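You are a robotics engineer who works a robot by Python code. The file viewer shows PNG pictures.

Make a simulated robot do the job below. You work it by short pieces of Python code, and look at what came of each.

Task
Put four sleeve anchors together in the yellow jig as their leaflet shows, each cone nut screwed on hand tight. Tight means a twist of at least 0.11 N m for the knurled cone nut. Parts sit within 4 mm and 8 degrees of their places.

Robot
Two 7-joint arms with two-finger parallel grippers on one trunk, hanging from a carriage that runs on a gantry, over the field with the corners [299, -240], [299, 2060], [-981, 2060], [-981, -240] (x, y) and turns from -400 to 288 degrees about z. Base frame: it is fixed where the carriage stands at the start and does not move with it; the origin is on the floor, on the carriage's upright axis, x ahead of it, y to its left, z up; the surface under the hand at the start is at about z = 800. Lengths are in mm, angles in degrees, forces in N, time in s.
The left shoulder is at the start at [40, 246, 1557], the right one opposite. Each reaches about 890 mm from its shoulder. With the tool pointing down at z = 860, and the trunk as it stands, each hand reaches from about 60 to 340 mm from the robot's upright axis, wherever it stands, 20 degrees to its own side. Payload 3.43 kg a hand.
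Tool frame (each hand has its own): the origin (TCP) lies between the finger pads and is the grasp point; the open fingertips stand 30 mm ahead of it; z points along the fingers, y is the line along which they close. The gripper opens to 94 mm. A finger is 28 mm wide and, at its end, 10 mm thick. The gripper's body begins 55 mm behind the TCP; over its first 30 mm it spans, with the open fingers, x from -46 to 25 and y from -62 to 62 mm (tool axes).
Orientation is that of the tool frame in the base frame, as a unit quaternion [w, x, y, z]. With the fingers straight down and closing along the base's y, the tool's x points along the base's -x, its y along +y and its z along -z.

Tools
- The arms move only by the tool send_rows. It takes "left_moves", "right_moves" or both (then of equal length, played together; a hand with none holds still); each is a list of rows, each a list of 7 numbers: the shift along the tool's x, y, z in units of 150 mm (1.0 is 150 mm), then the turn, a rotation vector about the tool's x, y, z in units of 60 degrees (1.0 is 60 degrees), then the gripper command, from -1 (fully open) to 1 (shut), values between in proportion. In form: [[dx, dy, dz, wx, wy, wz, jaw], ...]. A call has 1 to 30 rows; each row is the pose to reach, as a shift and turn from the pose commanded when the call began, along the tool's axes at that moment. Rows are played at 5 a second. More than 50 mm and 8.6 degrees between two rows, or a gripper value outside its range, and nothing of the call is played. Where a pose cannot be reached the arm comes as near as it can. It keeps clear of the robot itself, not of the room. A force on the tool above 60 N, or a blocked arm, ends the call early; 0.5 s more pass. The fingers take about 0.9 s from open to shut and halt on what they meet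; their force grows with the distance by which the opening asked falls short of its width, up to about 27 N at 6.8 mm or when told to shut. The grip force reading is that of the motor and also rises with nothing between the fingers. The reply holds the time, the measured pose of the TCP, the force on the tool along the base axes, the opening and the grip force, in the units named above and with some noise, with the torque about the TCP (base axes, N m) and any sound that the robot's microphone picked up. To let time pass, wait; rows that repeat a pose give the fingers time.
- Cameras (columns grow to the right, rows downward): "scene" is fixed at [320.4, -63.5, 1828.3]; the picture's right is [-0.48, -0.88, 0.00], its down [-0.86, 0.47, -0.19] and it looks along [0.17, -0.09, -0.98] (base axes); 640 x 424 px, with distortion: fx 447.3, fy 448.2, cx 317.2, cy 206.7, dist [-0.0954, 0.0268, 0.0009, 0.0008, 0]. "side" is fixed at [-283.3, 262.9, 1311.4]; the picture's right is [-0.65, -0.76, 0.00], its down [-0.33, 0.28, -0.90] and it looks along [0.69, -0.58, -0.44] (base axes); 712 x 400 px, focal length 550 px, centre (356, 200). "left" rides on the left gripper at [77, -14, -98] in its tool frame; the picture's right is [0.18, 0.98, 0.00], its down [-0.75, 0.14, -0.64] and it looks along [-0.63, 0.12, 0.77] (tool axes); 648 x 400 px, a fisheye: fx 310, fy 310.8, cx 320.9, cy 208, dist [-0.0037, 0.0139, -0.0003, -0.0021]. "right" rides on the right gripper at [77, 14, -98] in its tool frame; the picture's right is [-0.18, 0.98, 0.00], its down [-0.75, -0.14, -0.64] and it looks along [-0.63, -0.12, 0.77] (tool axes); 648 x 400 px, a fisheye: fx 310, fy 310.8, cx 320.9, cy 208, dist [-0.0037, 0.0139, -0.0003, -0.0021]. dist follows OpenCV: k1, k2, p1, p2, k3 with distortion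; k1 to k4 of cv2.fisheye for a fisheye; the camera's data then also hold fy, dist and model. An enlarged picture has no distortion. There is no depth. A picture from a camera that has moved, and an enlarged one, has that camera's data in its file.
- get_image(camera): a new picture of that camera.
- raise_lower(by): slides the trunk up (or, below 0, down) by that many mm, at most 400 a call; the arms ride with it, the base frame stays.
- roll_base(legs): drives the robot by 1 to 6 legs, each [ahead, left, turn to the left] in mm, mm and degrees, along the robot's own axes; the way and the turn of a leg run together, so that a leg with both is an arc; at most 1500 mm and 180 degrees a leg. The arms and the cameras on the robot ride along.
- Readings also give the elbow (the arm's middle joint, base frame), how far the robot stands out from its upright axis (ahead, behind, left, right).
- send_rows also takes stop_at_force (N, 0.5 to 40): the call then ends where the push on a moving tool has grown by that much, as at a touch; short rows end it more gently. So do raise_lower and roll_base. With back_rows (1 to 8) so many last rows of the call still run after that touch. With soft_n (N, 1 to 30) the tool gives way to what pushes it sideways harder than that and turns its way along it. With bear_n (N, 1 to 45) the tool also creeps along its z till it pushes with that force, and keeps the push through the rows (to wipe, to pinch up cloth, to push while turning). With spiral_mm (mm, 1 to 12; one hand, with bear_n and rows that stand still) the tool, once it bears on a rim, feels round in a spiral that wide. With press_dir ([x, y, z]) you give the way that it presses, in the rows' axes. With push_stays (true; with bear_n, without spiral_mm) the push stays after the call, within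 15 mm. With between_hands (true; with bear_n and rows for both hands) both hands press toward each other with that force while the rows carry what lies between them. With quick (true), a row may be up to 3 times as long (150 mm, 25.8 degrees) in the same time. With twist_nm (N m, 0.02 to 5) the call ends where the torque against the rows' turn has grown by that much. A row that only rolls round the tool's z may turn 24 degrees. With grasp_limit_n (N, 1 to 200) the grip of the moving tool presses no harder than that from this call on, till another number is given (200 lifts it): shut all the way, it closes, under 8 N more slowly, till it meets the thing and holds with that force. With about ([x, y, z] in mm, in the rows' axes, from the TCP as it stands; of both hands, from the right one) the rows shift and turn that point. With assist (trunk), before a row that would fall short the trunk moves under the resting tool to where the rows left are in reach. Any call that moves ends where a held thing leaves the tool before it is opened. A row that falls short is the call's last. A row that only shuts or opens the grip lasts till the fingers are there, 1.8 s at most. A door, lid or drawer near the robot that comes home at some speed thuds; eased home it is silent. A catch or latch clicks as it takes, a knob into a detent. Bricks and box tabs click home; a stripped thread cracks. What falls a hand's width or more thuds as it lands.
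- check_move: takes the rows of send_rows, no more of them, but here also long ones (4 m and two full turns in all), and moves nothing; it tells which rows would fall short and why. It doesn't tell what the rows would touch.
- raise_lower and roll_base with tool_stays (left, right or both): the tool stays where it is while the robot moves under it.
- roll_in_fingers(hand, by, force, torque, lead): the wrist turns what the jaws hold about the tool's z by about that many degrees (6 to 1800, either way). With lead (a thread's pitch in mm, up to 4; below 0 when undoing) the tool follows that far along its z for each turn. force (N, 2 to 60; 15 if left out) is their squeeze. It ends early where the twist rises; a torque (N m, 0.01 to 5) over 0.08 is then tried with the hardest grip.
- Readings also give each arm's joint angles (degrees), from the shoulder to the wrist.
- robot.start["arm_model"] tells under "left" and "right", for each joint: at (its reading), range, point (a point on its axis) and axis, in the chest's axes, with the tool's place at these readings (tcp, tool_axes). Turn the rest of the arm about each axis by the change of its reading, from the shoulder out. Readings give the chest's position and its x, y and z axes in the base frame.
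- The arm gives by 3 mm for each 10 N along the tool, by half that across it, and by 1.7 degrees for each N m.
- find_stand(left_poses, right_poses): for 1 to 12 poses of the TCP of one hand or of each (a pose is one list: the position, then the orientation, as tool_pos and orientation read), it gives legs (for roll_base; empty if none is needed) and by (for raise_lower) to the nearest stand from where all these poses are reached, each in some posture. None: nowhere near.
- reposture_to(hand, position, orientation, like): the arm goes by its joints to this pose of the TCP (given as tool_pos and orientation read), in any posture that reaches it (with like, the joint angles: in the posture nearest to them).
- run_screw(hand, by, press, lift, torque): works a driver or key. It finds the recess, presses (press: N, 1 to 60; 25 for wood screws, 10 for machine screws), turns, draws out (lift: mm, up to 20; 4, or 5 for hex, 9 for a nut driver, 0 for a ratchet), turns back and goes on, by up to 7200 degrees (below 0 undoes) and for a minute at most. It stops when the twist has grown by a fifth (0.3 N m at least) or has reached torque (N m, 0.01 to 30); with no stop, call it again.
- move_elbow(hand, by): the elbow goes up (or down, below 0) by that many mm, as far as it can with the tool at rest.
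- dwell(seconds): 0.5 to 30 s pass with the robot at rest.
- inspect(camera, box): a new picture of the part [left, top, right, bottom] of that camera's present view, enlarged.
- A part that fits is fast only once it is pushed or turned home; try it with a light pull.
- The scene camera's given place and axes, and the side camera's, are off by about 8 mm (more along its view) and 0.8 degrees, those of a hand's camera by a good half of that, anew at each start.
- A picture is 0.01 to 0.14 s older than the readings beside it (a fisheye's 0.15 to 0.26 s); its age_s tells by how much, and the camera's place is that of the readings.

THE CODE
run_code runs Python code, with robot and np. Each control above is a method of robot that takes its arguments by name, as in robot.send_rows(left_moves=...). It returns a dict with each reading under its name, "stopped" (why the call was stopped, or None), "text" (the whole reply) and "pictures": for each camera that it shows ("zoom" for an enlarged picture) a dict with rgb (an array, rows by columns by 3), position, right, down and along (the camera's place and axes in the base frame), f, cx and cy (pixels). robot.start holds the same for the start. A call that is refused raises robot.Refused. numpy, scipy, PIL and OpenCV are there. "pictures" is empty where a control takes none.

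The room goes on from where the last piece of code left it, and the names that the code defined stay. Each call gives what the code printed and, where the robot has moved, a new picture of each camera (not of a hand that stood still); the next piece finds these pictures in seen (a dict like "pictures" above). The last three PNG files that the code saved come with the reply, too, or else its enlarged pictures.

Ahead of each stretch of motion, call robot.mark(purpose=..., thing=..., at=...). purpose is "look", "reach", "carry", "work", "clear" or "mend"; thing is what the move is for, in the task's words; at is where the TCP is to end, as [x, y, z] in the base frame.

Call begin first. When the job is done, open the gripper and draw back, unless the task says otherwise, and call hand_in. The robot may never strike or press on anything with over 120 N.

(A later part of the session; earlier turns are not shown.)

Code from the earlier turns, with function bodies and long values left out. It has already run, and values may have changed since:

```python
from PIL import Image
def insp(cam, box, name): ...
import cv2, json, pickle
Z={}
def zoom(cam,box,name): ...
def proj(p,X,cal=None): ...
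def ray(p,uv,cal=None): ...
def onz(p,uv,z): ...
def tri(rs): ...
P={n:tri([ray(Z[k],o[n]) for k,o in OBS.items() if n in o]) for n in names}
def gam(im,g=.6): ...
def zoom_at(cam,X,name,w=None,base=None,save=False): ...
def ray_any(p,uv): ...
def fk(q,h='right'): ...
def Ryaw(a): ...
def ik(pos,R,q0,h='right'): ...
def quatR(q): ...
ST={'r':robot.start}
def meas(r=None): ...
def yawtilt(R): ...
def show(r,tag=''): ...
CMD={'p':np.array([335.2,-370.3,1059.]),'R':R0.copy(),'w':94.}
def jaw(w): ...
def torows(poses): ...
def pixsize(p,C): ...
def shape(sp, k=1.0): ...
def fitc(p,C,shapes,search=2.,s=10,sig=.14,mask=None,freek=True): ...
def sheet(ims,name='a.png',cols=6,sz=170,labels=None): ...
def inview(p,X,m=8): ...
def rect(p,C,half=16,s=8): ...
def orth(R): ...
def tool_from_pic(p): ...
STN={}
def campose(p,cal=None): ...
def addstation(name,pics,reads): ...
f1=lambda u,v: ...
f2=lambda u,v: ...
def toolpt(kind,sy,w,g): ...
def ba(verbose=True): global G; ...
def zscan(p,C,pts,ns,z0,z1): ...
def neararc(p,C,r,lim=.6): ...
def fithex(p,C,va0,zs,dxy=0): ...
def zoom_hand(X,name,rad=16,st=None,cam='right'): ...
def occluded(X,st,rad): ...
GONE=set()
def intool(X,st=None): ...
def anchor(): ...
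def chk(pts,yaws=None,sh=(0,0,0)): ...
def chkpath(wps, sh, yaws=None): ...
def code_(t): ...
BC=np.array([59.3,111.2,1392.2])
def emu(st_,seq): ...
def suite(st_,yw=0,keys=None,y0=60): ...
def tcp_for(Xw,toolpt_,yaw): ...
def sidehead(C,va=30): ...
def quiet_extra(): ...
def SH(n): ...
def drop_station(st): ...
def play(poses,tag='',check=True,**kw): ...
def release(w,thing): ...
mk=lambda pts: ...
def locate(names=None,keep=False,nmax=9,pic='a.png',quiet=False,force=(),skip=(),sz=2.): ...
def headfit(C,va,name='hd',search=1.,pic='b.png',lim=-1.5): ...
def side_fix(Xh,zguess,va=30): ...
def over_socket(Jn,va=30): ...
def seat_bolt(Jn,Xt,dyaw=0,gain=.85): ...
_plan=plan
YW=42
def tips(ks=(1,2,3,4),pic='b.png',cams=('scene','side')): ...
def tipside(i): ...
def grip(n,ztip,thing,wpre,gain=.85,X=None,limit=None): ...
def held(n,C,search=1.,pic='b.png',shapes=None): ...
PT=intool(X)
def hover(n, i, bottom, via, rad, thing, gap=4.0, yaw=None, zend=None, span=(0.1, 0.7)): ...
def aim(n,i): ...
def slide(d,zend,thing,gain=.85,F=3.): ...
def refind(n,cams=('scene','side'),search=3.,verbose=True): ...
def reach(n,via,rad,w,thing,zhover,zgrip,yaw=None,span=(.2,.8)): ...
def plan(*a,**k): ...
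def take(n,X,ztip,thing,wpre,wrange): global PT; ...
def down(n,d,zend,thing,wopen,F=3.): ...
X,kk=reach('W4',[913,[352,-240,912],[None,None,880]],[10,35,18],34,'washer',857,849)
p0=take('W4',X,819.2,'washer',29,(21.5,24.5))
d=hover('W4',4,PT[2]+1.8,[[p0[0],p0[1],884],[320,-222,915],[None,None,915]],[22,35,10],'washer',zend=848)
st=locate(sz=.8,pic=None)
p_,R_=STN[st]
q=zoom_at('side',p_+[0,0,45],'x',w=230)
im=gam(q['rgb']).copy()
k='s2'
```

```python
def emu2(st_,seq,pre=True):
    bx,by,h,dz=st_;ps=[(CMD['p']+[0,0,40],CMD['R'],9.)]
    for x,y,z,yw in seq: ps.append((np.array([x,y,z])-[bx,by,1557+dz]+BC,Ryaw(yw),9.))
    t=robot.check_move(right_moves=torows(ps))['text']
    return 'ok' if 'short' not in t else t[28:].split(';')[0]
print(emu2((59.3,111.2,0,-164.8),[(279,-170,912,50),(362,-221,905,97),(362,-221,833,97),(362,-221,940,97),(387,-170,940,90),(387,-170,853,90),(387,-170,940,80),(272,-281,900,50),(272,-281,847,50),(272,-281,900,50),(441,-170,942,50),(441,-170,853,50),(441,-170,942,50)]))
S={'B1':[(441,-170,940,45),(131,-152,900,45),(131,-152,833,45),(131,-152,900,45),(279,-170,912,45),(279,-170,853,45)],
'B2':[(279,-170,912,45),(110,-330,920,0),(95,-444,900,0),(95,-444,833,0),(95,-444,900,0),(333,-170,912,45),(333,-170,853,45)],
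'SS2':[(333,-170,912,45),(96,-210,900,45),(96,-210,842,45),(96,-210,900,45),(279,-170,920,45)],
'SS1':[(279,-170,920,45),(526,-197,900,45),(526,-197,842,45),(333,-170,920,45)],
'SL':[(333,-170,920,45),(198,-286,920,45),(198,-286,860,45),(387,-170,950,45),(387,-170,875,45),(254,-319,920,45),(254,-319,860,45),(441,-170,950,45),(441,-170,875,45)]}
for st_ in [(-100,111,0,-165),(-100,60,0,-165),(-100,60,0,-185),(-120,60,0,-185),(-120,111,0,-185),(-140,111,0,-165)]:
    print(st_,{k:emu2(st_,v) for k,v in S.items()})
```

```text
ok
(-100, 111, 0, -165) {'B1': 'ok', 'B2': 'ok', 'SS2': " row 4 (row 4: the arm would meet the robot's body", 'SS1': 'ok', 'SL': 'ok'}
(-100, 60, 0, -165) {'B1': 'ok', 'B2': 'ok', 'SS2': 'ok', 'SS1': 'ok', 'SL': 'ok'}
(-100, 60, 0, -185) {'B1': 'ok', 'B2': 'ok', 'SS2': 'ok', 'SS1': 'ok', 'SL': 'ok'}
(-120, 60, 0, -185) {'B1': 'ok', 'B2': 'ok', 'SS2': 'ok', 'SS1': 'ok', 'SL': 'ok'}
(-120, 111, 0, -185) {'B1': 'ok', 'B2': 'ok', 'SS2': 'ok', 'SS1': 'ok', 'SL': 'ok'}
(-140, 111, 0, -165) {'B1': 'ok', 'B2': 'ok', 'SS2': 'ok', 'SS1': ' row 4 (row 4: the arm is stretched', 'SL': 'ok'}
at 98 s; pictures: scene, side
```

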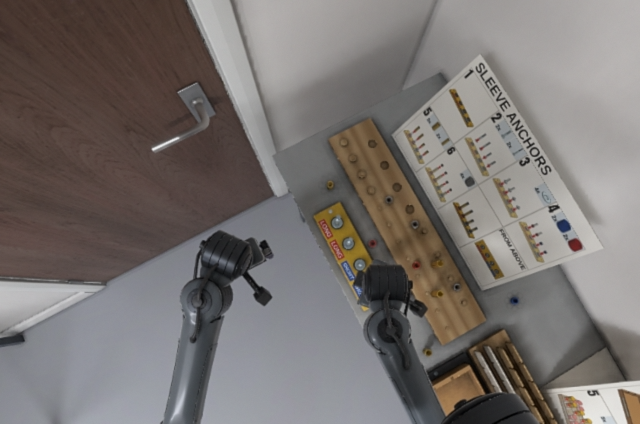

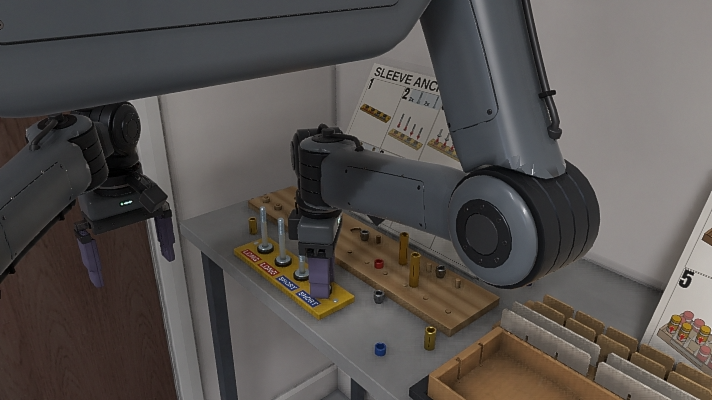

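```python
o=refind('R1',cams=('scene',));print(o[0][0])
anchor()
X,kk=reach('R1',[913,[315,-222,912],[None,None,885]],[10,25,18],26,'red spacer',844,833.5,yaw=97,span=(.25,.75))
q=zoom_at('side',P['R1']+[0,0,50],'x',w=200);Image.fromarray(gam(q['rgb'])).save('c.png')
```

```text
refind R1 [array([-0.02,  0.03])]
[ 361.89 -220.55  809.9 ]
 t 102.5 pos [ 361.3 -220.9  844. ] yaw,tx,ty [97.06  0.32  0.02] F [-0.1, 0.4, 0.1] T [0.01, 0.02, -0.04] open 25.7 0.1 stop None
R34 true [ 361.64 -220.9   843.07] +- [0.07 0.06 0.07] [97.    0.14  0.05] true-cmd [-0.27 -0.32 -0.93] | resid J4 0.20 p2 0.02 p3 0.06 N1 0.02 R2 0.01 p1 0.06 p4 0.12 N4 0.44 SS1 0.03
R1 seen [ 361.83 -220.81  809.9 ] k 0.992 vs map [-0.08 -0.22] in tool [ 0.01 -0.22 33.17]
at 103 s; pictures: scene, right, side, a.png, b.png, c.png
```

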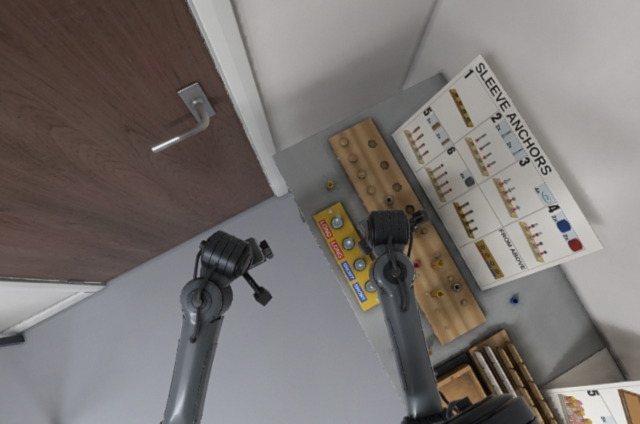

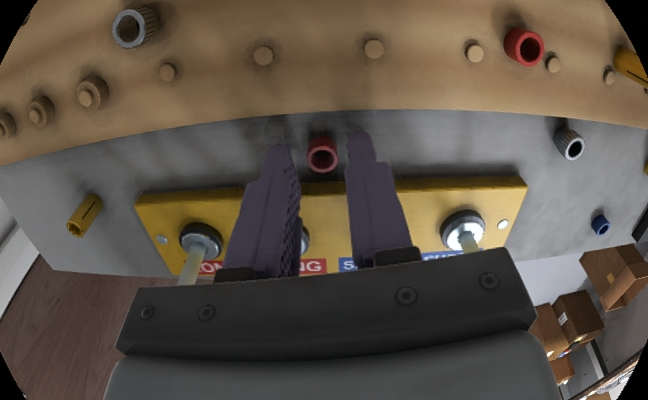

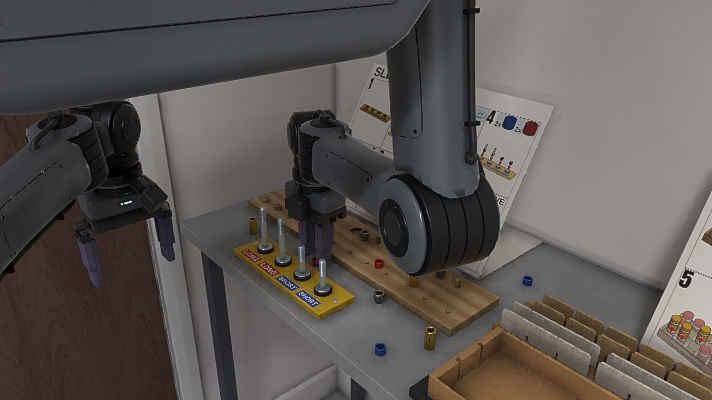

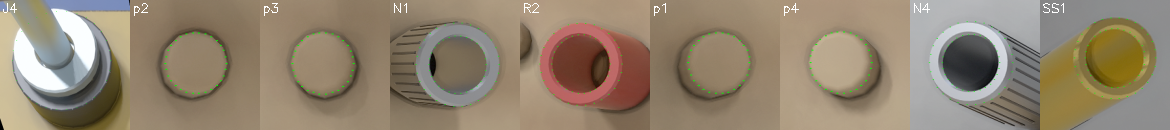

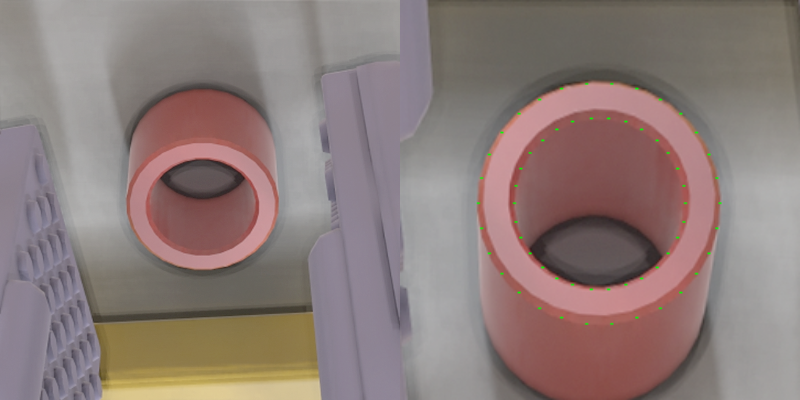

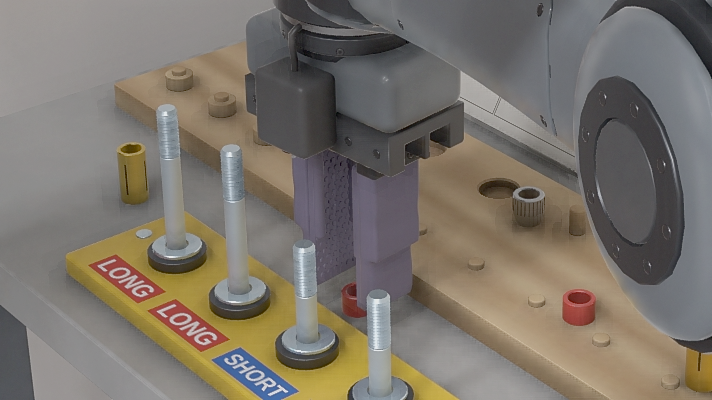

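```python
p_,R_=STN[ST['st']]
for uv,xp in [((258,138),-46),((305,158),-46),((335,146),-25)]:
    c,dd=ray(q,uv);c=R_.T@(c-p_);dd=R_.T@dd;print(c+dd*(xp-c[0])/dd[0])
print('T2 in tool',intool(P['T2']))
def TOP(n): return {'R':[7.42,5.68],'B':[7.42,5.68],'S':[7.2,5.68],'N':[7.65,5.7],'W':[11.8,5.6]}[n[0]]
X2,kk,vis=fitc(Z[ST['st']+'part'],X,TOP('R1'),search=1,sig=.08);print(X2,kk,intool(X2));Image.fromarray(cv2.resize(vis,(500,500))).save('b.png')
```

```text
[-46.   -13.66 -62.05]
[-46.    17.08 -63.02]
[-25.    13.87 -59.73]
T2 in tool [-47.24 -31.38 -51.  ]
[ 361.84 -220.48  809.9 ] 1.001317824352874 [-0.31 -0.27 33.17]
at 103 s; pictures: b.png
```

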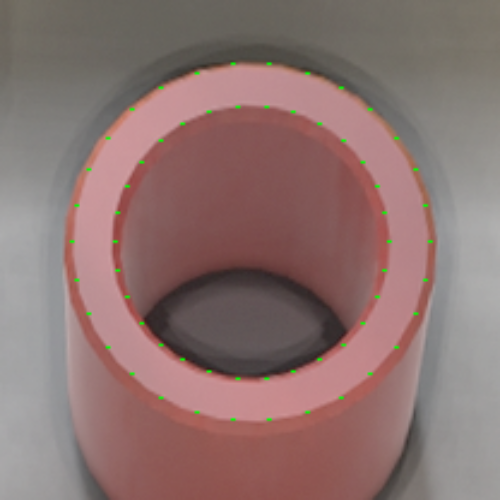

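```python
def held(n,C,search=1.,pic='b.png',shapes=None):
    st=ST['st'];sh=shapes or TOP(n);q=zoom_hand(C,st+'held',sh[0]+9,st)
    p,R=STN[st];w=ST['r']['right_opening']
    mk=lambda pts:np.abs(np.column_stack([pts,0*pts[:,0]])@R[:,1])<w/2-1.5
    X,kk,vis=fitc(q,C,sh,search=search,mask=mk,freek=True,sig=.08)
    if pic: Image.fromarray(np.hstack([gam(cv2.resize(q['rgb'],(400,400))),cv2.resize(vis,(400,400))])).save(pic)
    return X,kk
def reach(n,via,rad,w,thing,zhover,zgrip,yaw=None,span=(.2,.8),wat=.2):
    B=P[n];yaw=YW if yaw is None else yaw;p0=CMD['p']
    robot.mark(purpose='reach',thing=thing,at=[B[0],B[1],zgrip])
    wps=([[p0[0],p0[1],via[0]]] if via[0] else [])+[[B[0] if a[0] is None else a[0],B[1] if a[1] is None else a[1],a[2]] for a in via[1:]]
    r=play(plan(wps+[[B[0],B[1],zhover]],yaw=yaw,w=w,rad=rad,span=span,wspan=(wat,.8)))
    return see(n)
def see(n):
    B=P[n];st=locate(skip=[n]);q=zoom_hand(B,st+'part',SH(n)[0]+12,st)
    X,kk,vis=fitc(q,B,SH(n),search=3.,freek=True);X,kk,vis=fitc(q,X,TOP(n),search=.75,sig=.08)
    Image.fromarray(np.hstack([gam(cv2.resize(q['rgb'],(400,400))),cv2.resize(vis,(400,400))])).save('b.png')
    print(n,'seen',X,'k %.3f'%kk,'vs map',X[:2]-B[:2],'in tool',intool(X))
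    return X,kk
p0=take('R1',X2,803.8,'red spacer',21,(13,16))
print('tip check',tipside(1)-P['T1'])
d=hover('R1',1,PT[2]+10,[[p0[0],p0[1],905],[405,-205,948],[None,None,948]],[25,25,9],'red spacer',zend=853,yaw=75,span=(.3,.85))
```

```text
t 103.8 pos [ 361.5 -220.9  834.9] yaw,tx,ty [97.06  0.32  0.02] F [0.3, 0.1, -0.5] T [0.02, 0.02, 0.01] open 13.8 27.2 stop None
R35 true [ 361.66 -221.11  833.52] +- [0.06 0.05 0.04] [96.99  0.28  0.17] true-cmd [-0.42 -0.88 -0.88] | resid J1 0.08 p2 0.05 p3 0.05 N1 0.01 R2 0.06 p1 0.07 p4 0.11 N4 0.06 SS1 0.03
held [ 361.88 -220.38  809.9 ] 1.0053750481413366 [-0.57 -0.36 23.63]
tip check [-0.25  0.12  0.02]
 t 106.7 pos [ 439.2 -169.6  932.3] yaw,tx,ty [75.14 -0.    0.  ] F [-0.5, 0.0, -0.4] T [0.01, 0.01, -0.05] open 13.7 26.7 stop None
R36 true [ 440.53 -169.62  932.29] +- [0.12 0.11 0.11] [75.04 -0.09  0.04] true-cmd [-0.17  1.1   0.54] | resid J1 0.04 J2 0.04 SS1 0.03 J3 0.03 J4 0.07 K1 0.05 K2 0.24
held top [ 440.9  -169.28  908.66] k 0.994 in tool [-0.46 -0.27 23.63] was [-0.57 -0.36 23.63] to tip [  0.31  -0.99 -14.53]
at 107 s; pictures: scene, right, side, a.png, b.png, c.png
```

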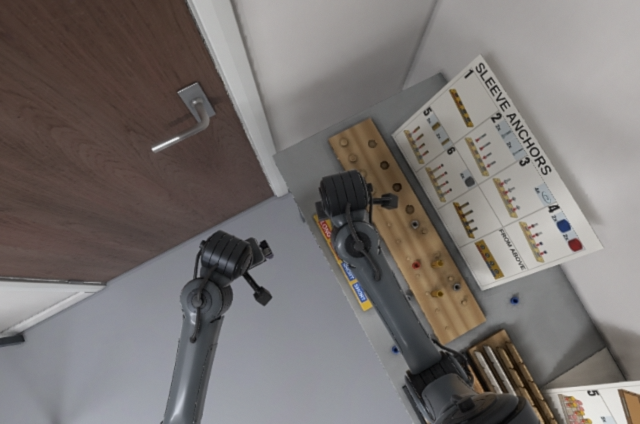

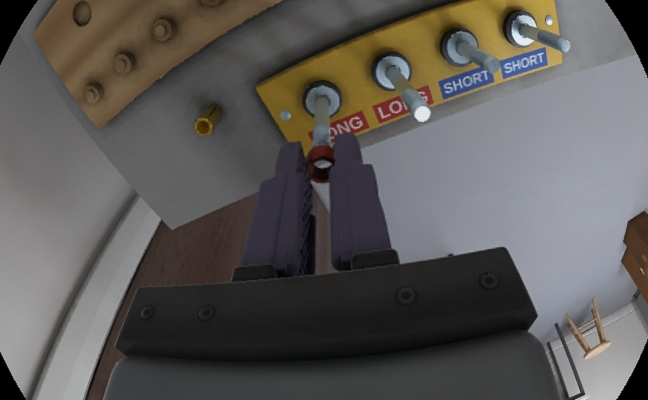

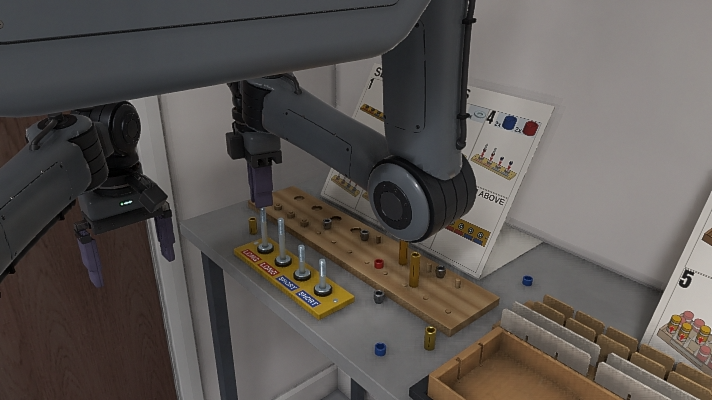

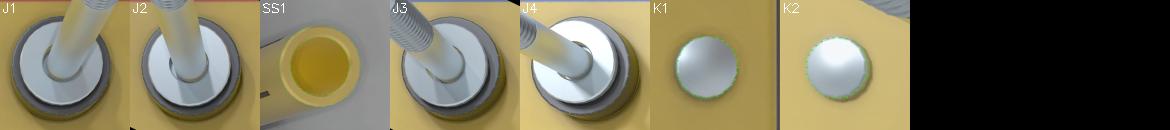

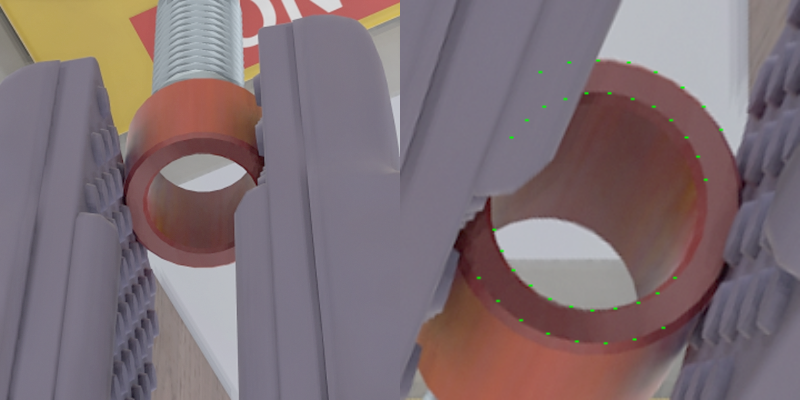

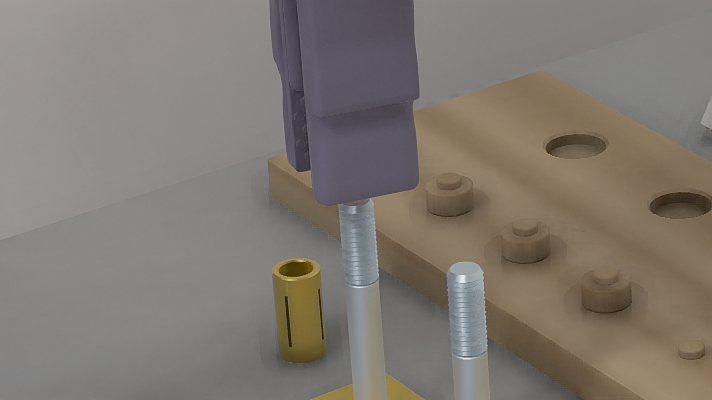

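```python
d[:2]+=[-.15,.08]
r=slide(d,852.9-.3,'red spacer')
st=locate(pic=None);p,R=STN[st];X,kk=held('R1',p+R@PT);print(X,kk,intool(X))
q=zoom_at('side',P['J1'],'x');Image.fromarray(gam(q['rgb'])).save('c.png')
```

```text
t 110.8 pos [ 440.7 -170.8  854.4] yaw,tx,ty [75.14 -0.    0.  ] F [0.1, 0.8, 1.5] T [0.05, 0.01, 0.0] open 13.7 26.8 stop None
R37 true [ 440.72 -171.09  854.77] +- [0.11 0.08 0.1 ] [75.06 -0.05  0.03] true-cmd [-0.12  0.4   2.17] | resid J2 0.18 SS1 0.04 J3 0.07
[ 440.85 -170.66  831.14] 0.9955188829854071 [-0.47 -0.03 23.63]
at 111 s; pictures: scene, right, side, b.png, c.png
```

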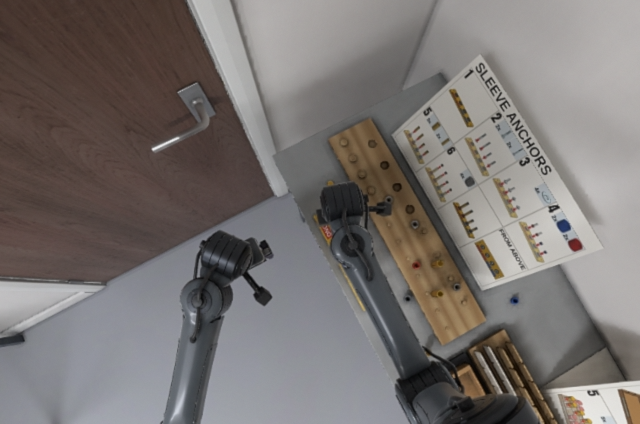

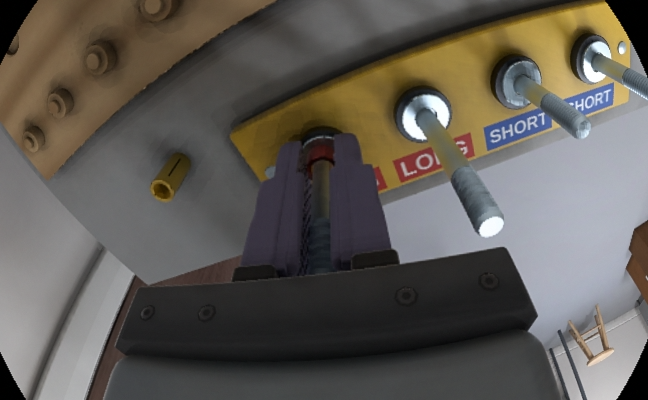

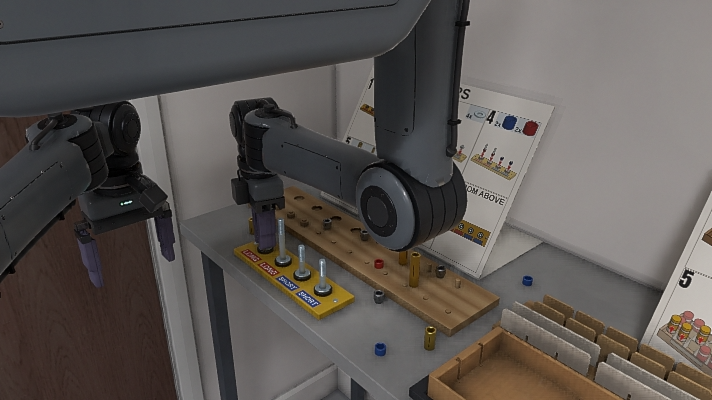

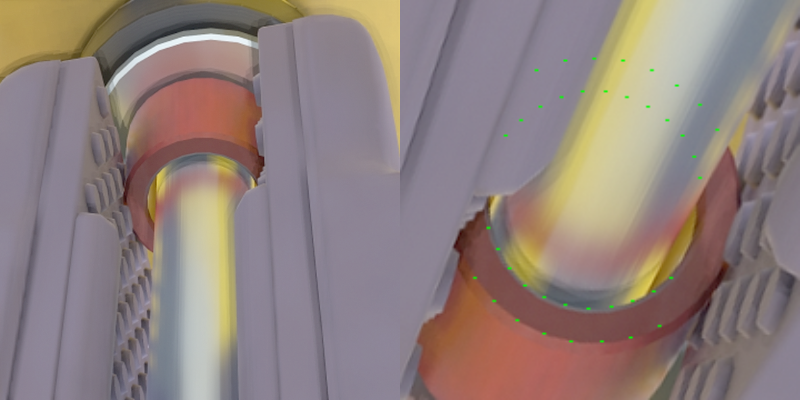

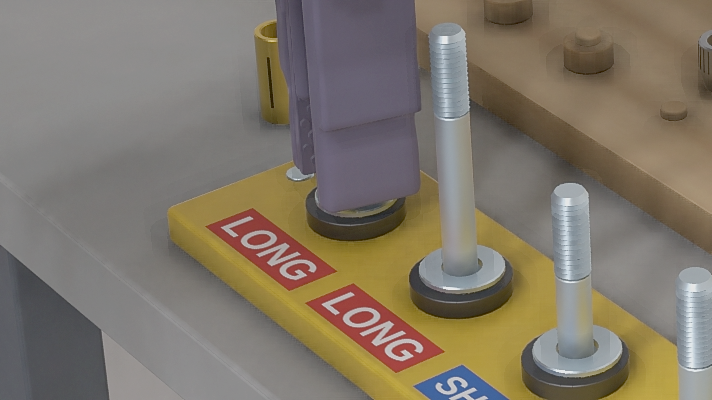

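```python
release(26,'red spacer')
B=P['R2'];p0=CMD['p'].copy()
robot.mark(purpose='reach',thing='red spacer',at=[B[0],B[1],848])
r=play(_plan([[p0[0],p0[1],938]],tail=()))
r=show(robot.roll_base(legs=[[-164,-47,0]]));print([l for l in r['text'].split('\n') if not l.startswith(('left_','right_'))])
CMD['p']=(CMD['p']+[-164,-47,.5]+meas()[0])/2
st=locate(sz=.8,pic=None);anchor()
print(refind('R2',cams=('side',))[0][0])
```

```text
t 111.6 pos [ 439.5 -170.6  852.7] yaw,tx,ty [75.14 -0.    0.  ] F [0.3, -0.5, 0.2] T [-0.01, 0.02, 0.0] open 25.9 0.0 stop None
 t 113.3 pos [ 440.6 -170.9  938.8] yaw,tx,ty [75.14 -0.09 -0.07] F [-0.4, 0.8, 0.5] T [0.0, -0.01, 0.01] open 25.9 0.1 stop None
 t 115.0 pos [ 278.1 -218.9  937.5] yaw,tx,ty [75.14 -0.    0.  ] F [0.6, 0.1, -0.1] T [0.02, -0.01, -0.01] open 25.9 0.0 stop None
['time: 115.0', 'trunk travel left (down, up): [-545.0, 236.0]', 'robot x, y, heading: [-101.2, 66.1, -0.0]', 'stands out: [441.0, 94.0, 312.0, 380.0]', 'chest position: [-103.4, 63.3, 1392.4]', 'chest axes: [[1.0, -0.0001, -0.0003], [0.0001, 1.0, -0.0001], [0.0003, 0.0001, 1.0]]']
R38 true [ 279.82 -216.98  938.23] +- [0.13 0.12 0.08] [75.05 -0.09 -0.  ] true-cmd [2.35 1.71 0.23] | resid R2 0.12 N4 0.24 N2 0.04 N1 0.12 B1 0.05 J1 3.35 SS2 0.16 p4 0.02 K2 0.18
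refind R2 [array([-0.11, -0.15])]
[ 272.09 -281.72  823.93]
at 115 s; pictures: scene, right, left, side, 1019_zoom.png, 1020_zoom.png, 1021_zoom.png
```

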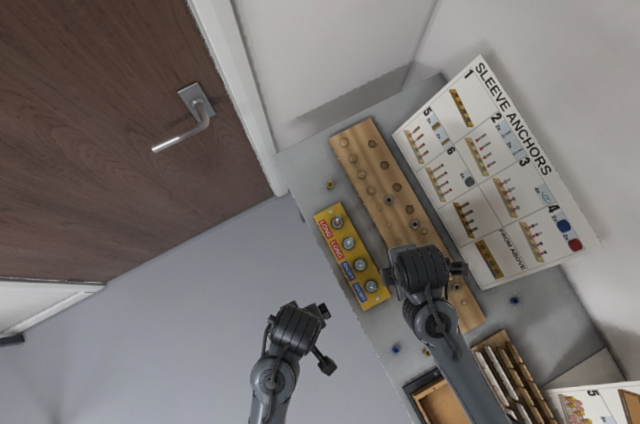

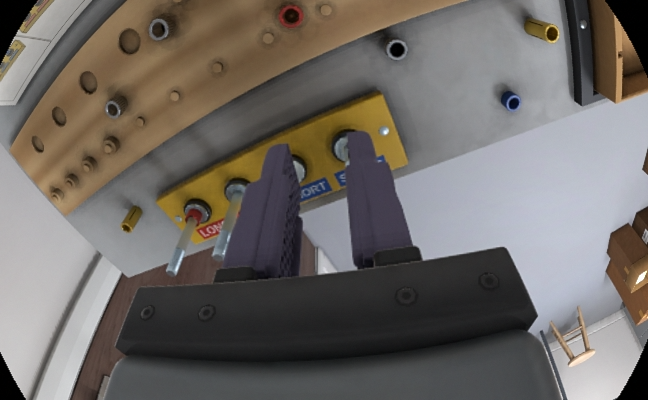

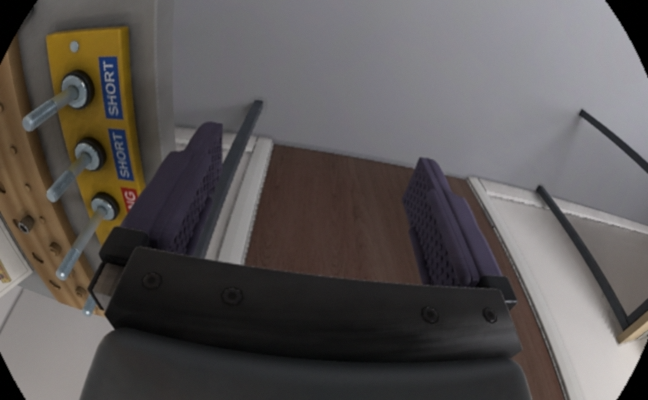

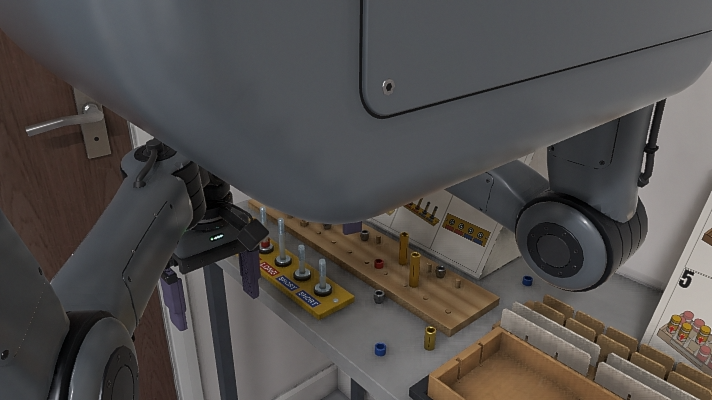

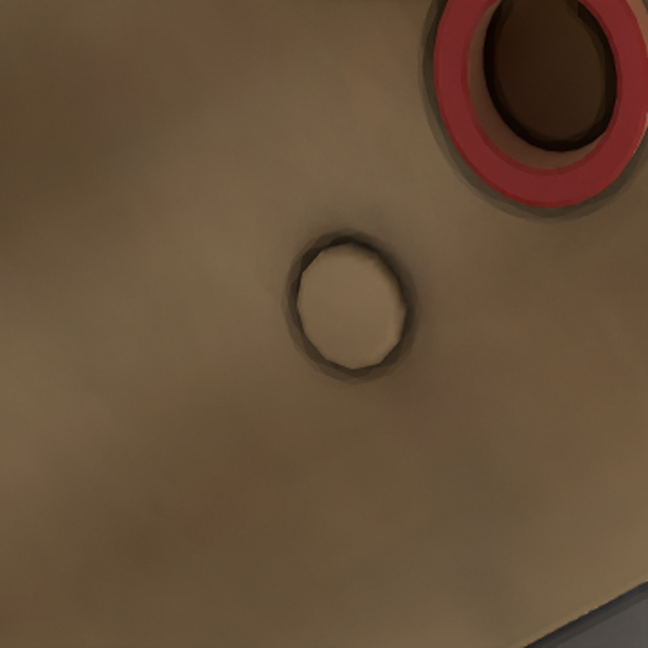

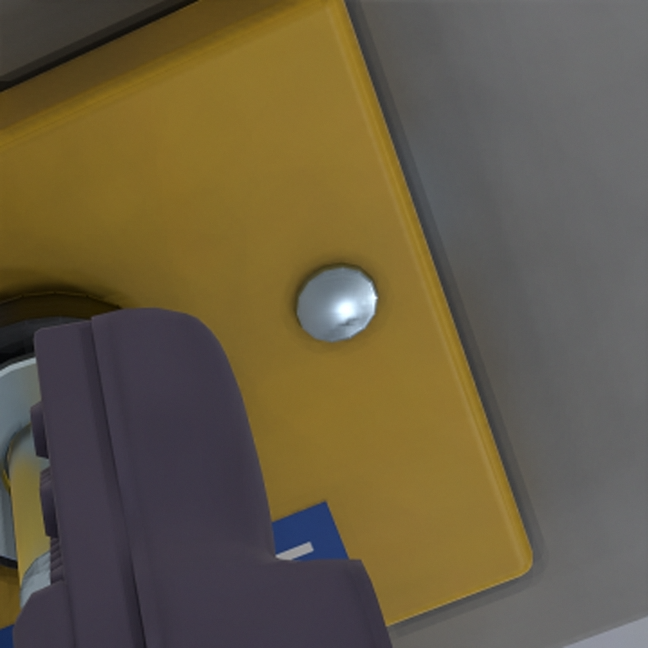

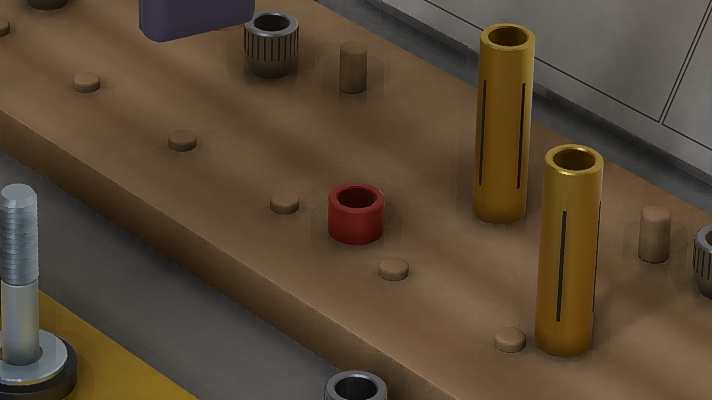

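```python
CMD['p']=np.array([278.0,-218.7,938.1]);YW=70
GONE.add('J1')
X,kk=reach('R2',[None,[None,None,890]],[25],26,'red spacer',858,848)
```

```text
t 117.3 pos [ 272.1 -280.2  858.1] yaw,tx,ty [70.21  0.23 -0.12] F [0.7, 0.1, 0.1] T [0.01, 0.01, -0.02] open 25.9 0.0 stop None
R39 true [ 272.2  -281.31  857.83] +- [0.07 0.05 0.05] [70.1   0.18  0.02] true-cmd [ 0.    0.26 -0.17] | resid SL1 0.12 SL2 0.08 N4 0.25 N2 0.04 N1 0.04 p2 0.09 SS2 0.25 B1 0.07 p1 0.11
R2 seen [ 272.3  -281.4   823.93] k 1.004 vs map [0.11 0.17] in tool [ 0.14 -0.17 33.9 ]
at 117 s; pictures: scene, right, side, a.png, b.png
```

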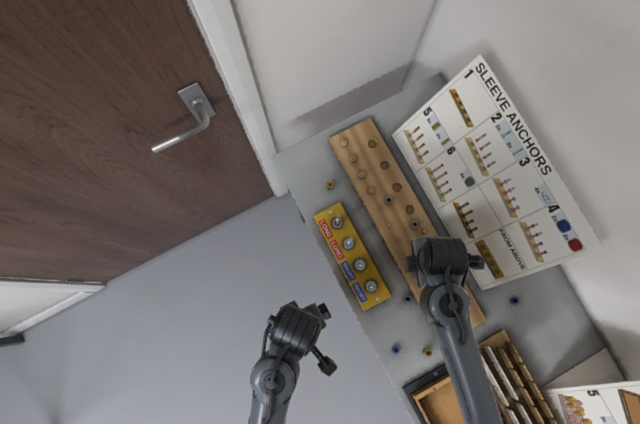

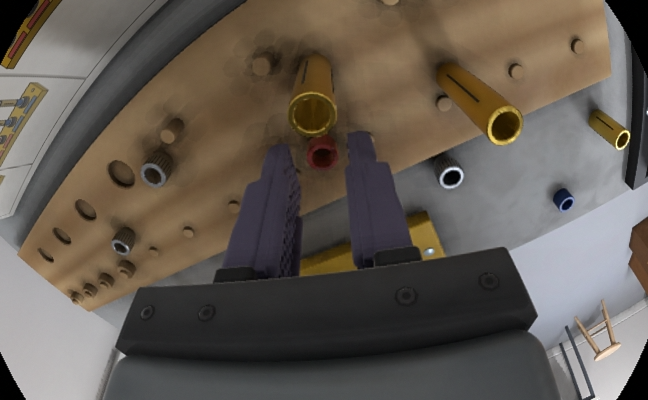

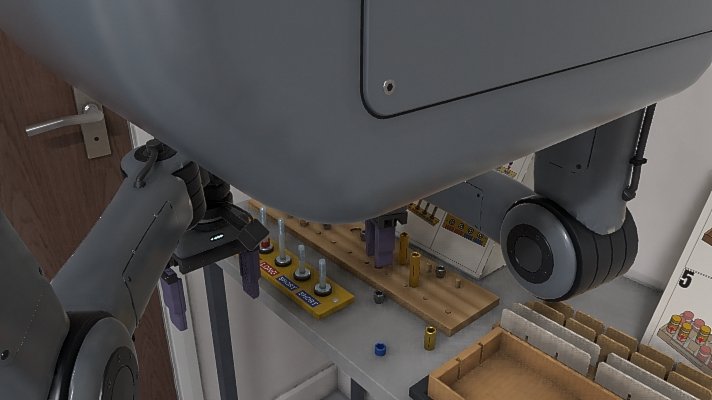

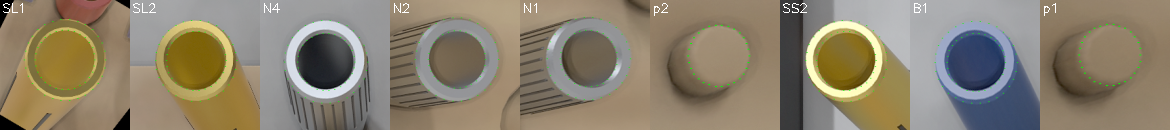

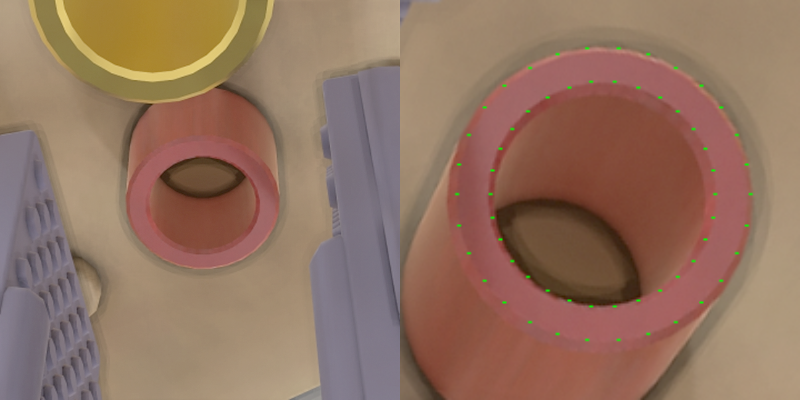

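```python
tips((2,3,4),pic='t.png')
p0=take('R2',X,818.3,'red spacer',21,(13,16))
d=hover('R2',2,PT[2]+10,[[p0[0],p0[1],900],[345,-212,947],[None,None,947]],[25,25,9],'red spacer',zend=853)
```

```text
T2 [ 387.02 -170.27  894.14] gap 0.04 from socket [-0.07 -0.17]
T3 [ 333.07 -170.63  868.12] gap 0.03 from socket [-0.1  -0.45]
T4 [ 278.87 -170.02  868.15] gap 0.07 from socket [-0.38  0.26]
 t 118.8 pos [ 271.5 -280.9  847.8] yaw,tx,ty [70.05 -0.29  0.22] F [-1.1, 0.2, -1.1] T [0.0, 0.04, 0.01] open 14.4 27.1 stop None
R40 true [ 272.41 -281.11  847.86] +- [0.07 0.06 0.05] [70.11 -0.34  0.25] true-cmd [ 0.12  0.54 -0.61] | resid SL1 0.21 SL2 0.08 N4 0.50 N2 0.04 p3 0.14 N1 0.05 p2 0.03 B1 0.07 p1 0.25
held [ 272.46 -281.6   823.93] 0.9983352332163915 [ 0.28 -0.27 23.94]
 t 121.9 pos [ 386.7 -168.1  933.6] yaw,tx,ty [70.05 -0.    0.  ] F [-0.4, -0.1, 0.0] T [-0.01, 0.02, -0.01] open 14.4 27.1 stop None
R41 true [ 386.61 -169.02  932.18] +- [0.12 0.11 0.11] [70.05 -0.04  0.05] true-cmd [-0.25  0.9   0.1 ] | resid J2 0.03 J3 0.03 J4 0.04 SS1 0.03 K1 0.07 p1 0.12 K2 0.23
held top [ 386.71 -169.37  908.24] k 1.000 in tool [ 0.27 -0.23 23.94] was [ 0.28 -0.27 23.94] to tip [  0.3   -0.91 -14.1 ]
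at 122 s; pictures: scene, right, side, a.png, b.png, c.png
```

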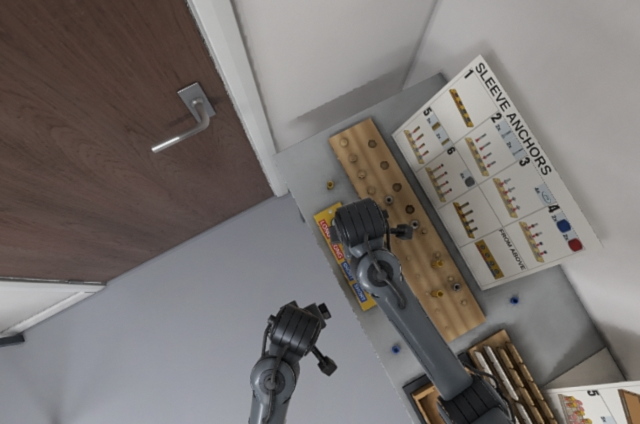

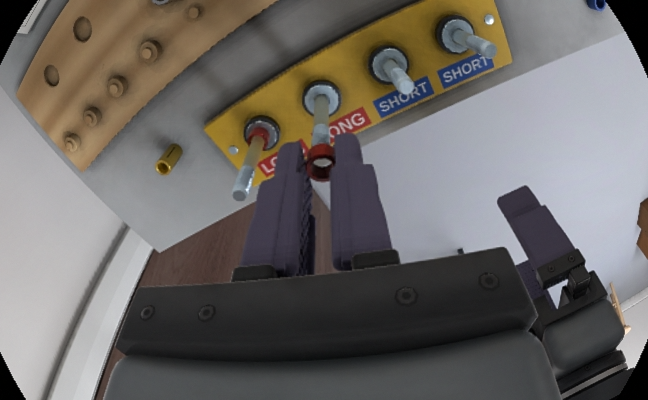

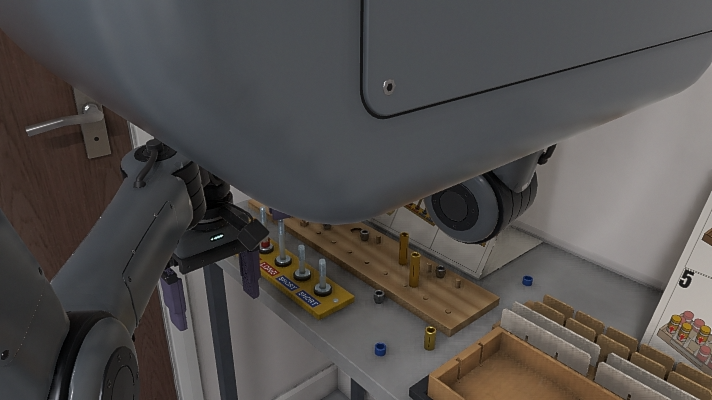

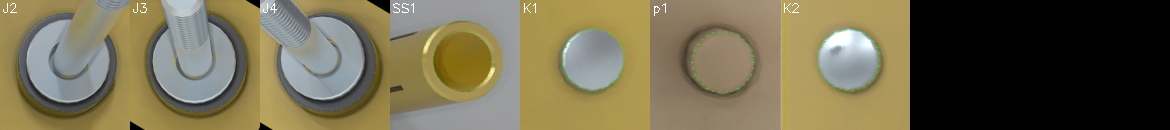

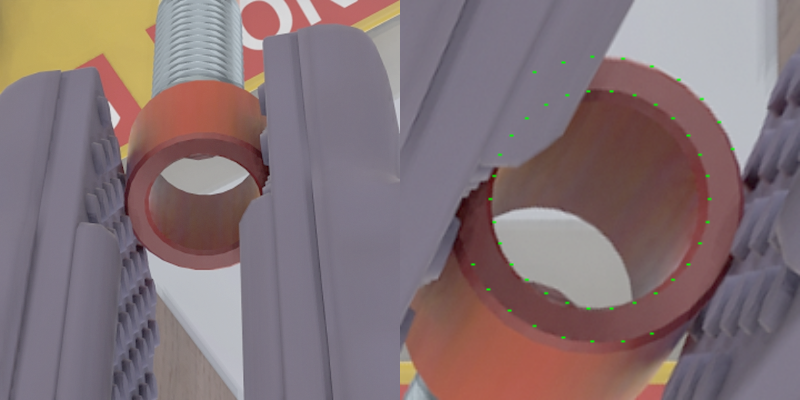

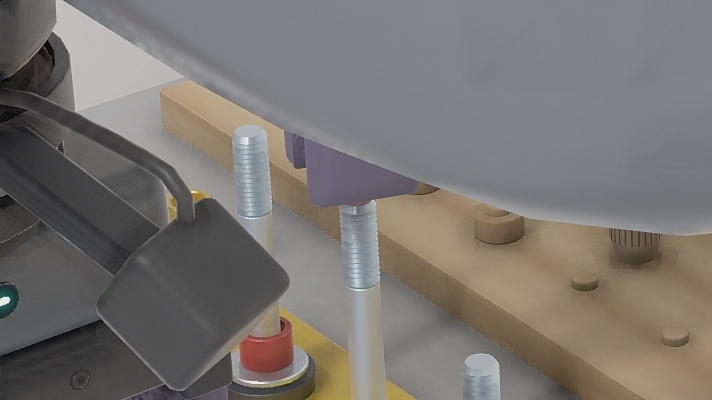

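```python
refind('B1',cams=('side',))
down('R2',d,819.4+PT[2]+10-.3,'red spacer',26)
GONE.add('J2');YW=45
X,kk=reach('B1',[940,[290,-165,932],[None,None,890]],[10,40,22],26,'blue spacer',844,833.5)
q=zoom_at('side',P['J2']+[0,0,20],'x');Image.fromarray(gam(q['rgb'])).save('c.png')
```

```text
refind B1 [array([ 0.04, -0.05])]
 t 126.6 pos [ 386.7 -170.2  854.6] yaw,tx,ty [70.05 -0.    0.  ] F [-0.6, 0.0, 0.5] T [0.0, -0.01, 0.01] open 14.4 26.8 stop stopped in row 19 (right hand): the force on the tool changed by as much as was asked; the commanded pose now lies on the row's line, as far along as the tool got
   !! ["stopped in row 19 (right hand): the force on the tool changed by as much as was asked; the commanded pose now lies on the row's line, as far along as the tool got"]
 t 127.6 pos [ 387.2 -170.4  854. ] yaw,tx,ty [70.05 -0.    0.  ] F [-0.2, -0.6, 0.7] T [0.01, 0.01, -0.01] open 26.5 0.1 stop None
 t 131.8 pos [ 131.  -152.4  843.2] yaw,tx,ty [44.92 -0.26  0.02] F [-0.8, 1.6, -0.2] T [0.01, 0.02, -0.03] open 26.5 0.0 stop None
R42 true [ 132.6  -153.2   842.63] +- [0.13 0.1  0.3 ] [44.93 -0.19 -0.02] true-cmd [ 1.3  -0.74 -1.37] | resid SS2 0.08 N4 0.38 N2 0.07 p4 0.19 N1 0.11 p3 0.57 p2 0.64 p1 0.19
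B1 seen [ 131.32 -152.53  809.9 ] k 0.997 vs map [ 0.03 -0.07] in tool [ 0.37  1.46 32.73]
at 132 s; pictures: scene, right, side, a.png, b.png, c.png
```

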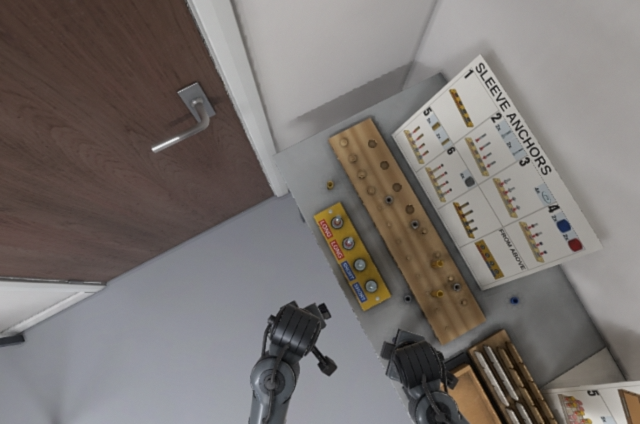

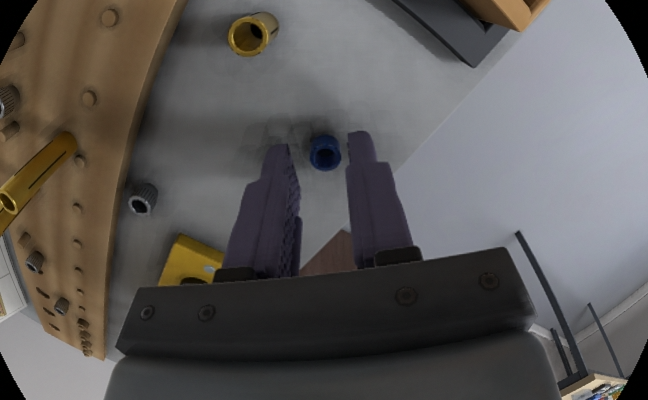

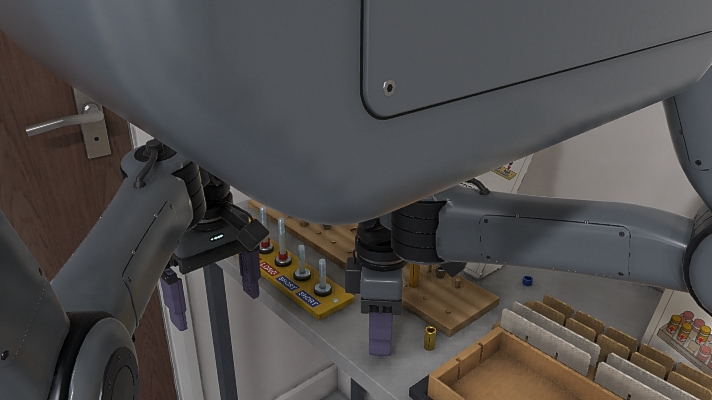

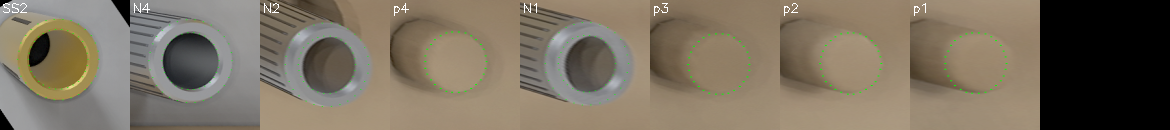

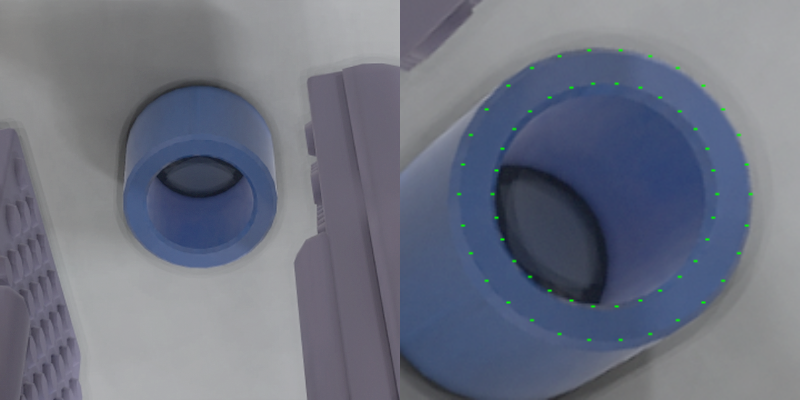

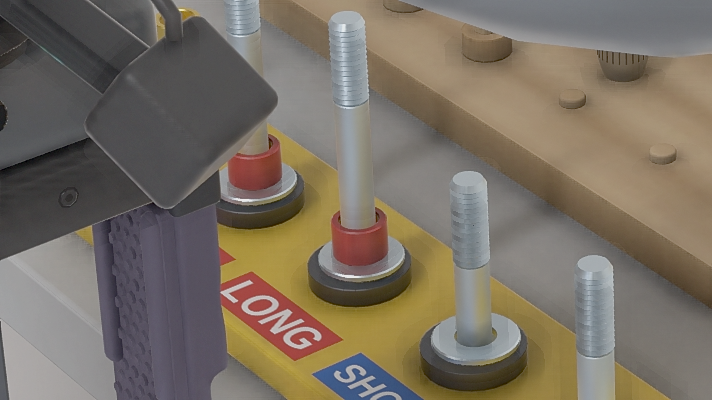

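```python
print('elbow',ST['r']['right_elbow'],ST['r']['right_joint angles'])
p0=take('B1',X,804.4,'blue spacer',21,(13,16))
d=hover('B1',4,PT[2]+10,[[p0[0],p0[1],895],[235,-165,921],[None,None,921]],[25,25,9],'blue spacer',zend=853)
```

```text
elbow [-216.0, -213.6, 1089.4] [-31.6, 7.1, -14.3, 118.6, 26.1, -86.0, -55.0]
 t 133.3 pos [ 130.1 -151.9  835.1] yaw,tx,ty [44.92 -0.26  0.02] F [-0.6, 0.5, -0.8] T [-0.01, -0.03, -0.03] open 14.5 27.0 stop None
R43 true [ 131.54 -152.41  834.21] +- [0.15 0.09 0.34] [44.92 -0.05  0.08] true-cmd [ 1.33 -0.51 -0.79] | resid SS2 0.05 N4 0.35 N2 0.05 p4 0.05 N1 1.16 p3 0.27 p2 0.12 p1 0.22
held [ 131.72 -152.61  809.9 ] 0.9929212527490474 [-0.03 -0.28 24.31]
 t 136.4 pos [ 277.7 -169.4  907. ] yaw,tx,ty [44.92 -0.26  0.02] F [0.2, 0.2, 0.3] T [0.0, -0.01, 0.0] open 14.5 27.2 stop None
R44 true [ 277.47 -169.34  906.33] +- [0.11 0.11 0.18] [44.91 -0.12  0.07] true-cmd [-1.19  0.51 -0.13] | resid J4 0.06 K2 0.10 N2 0.04 N1 0.07 p4 0.06 p3 0.04 p2 0.05 p1 0.07 K1 0.09
held top [ 277.58 -169.44  882.02] k 0.992 in tool [-0.06 -0.14 24.31] was [-0.03 -0.28 24.31] to tip [  1.29  -0.58 -13.87]
at 136 s; pictures: scene, right, side, a.png, b.png, c.png
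```

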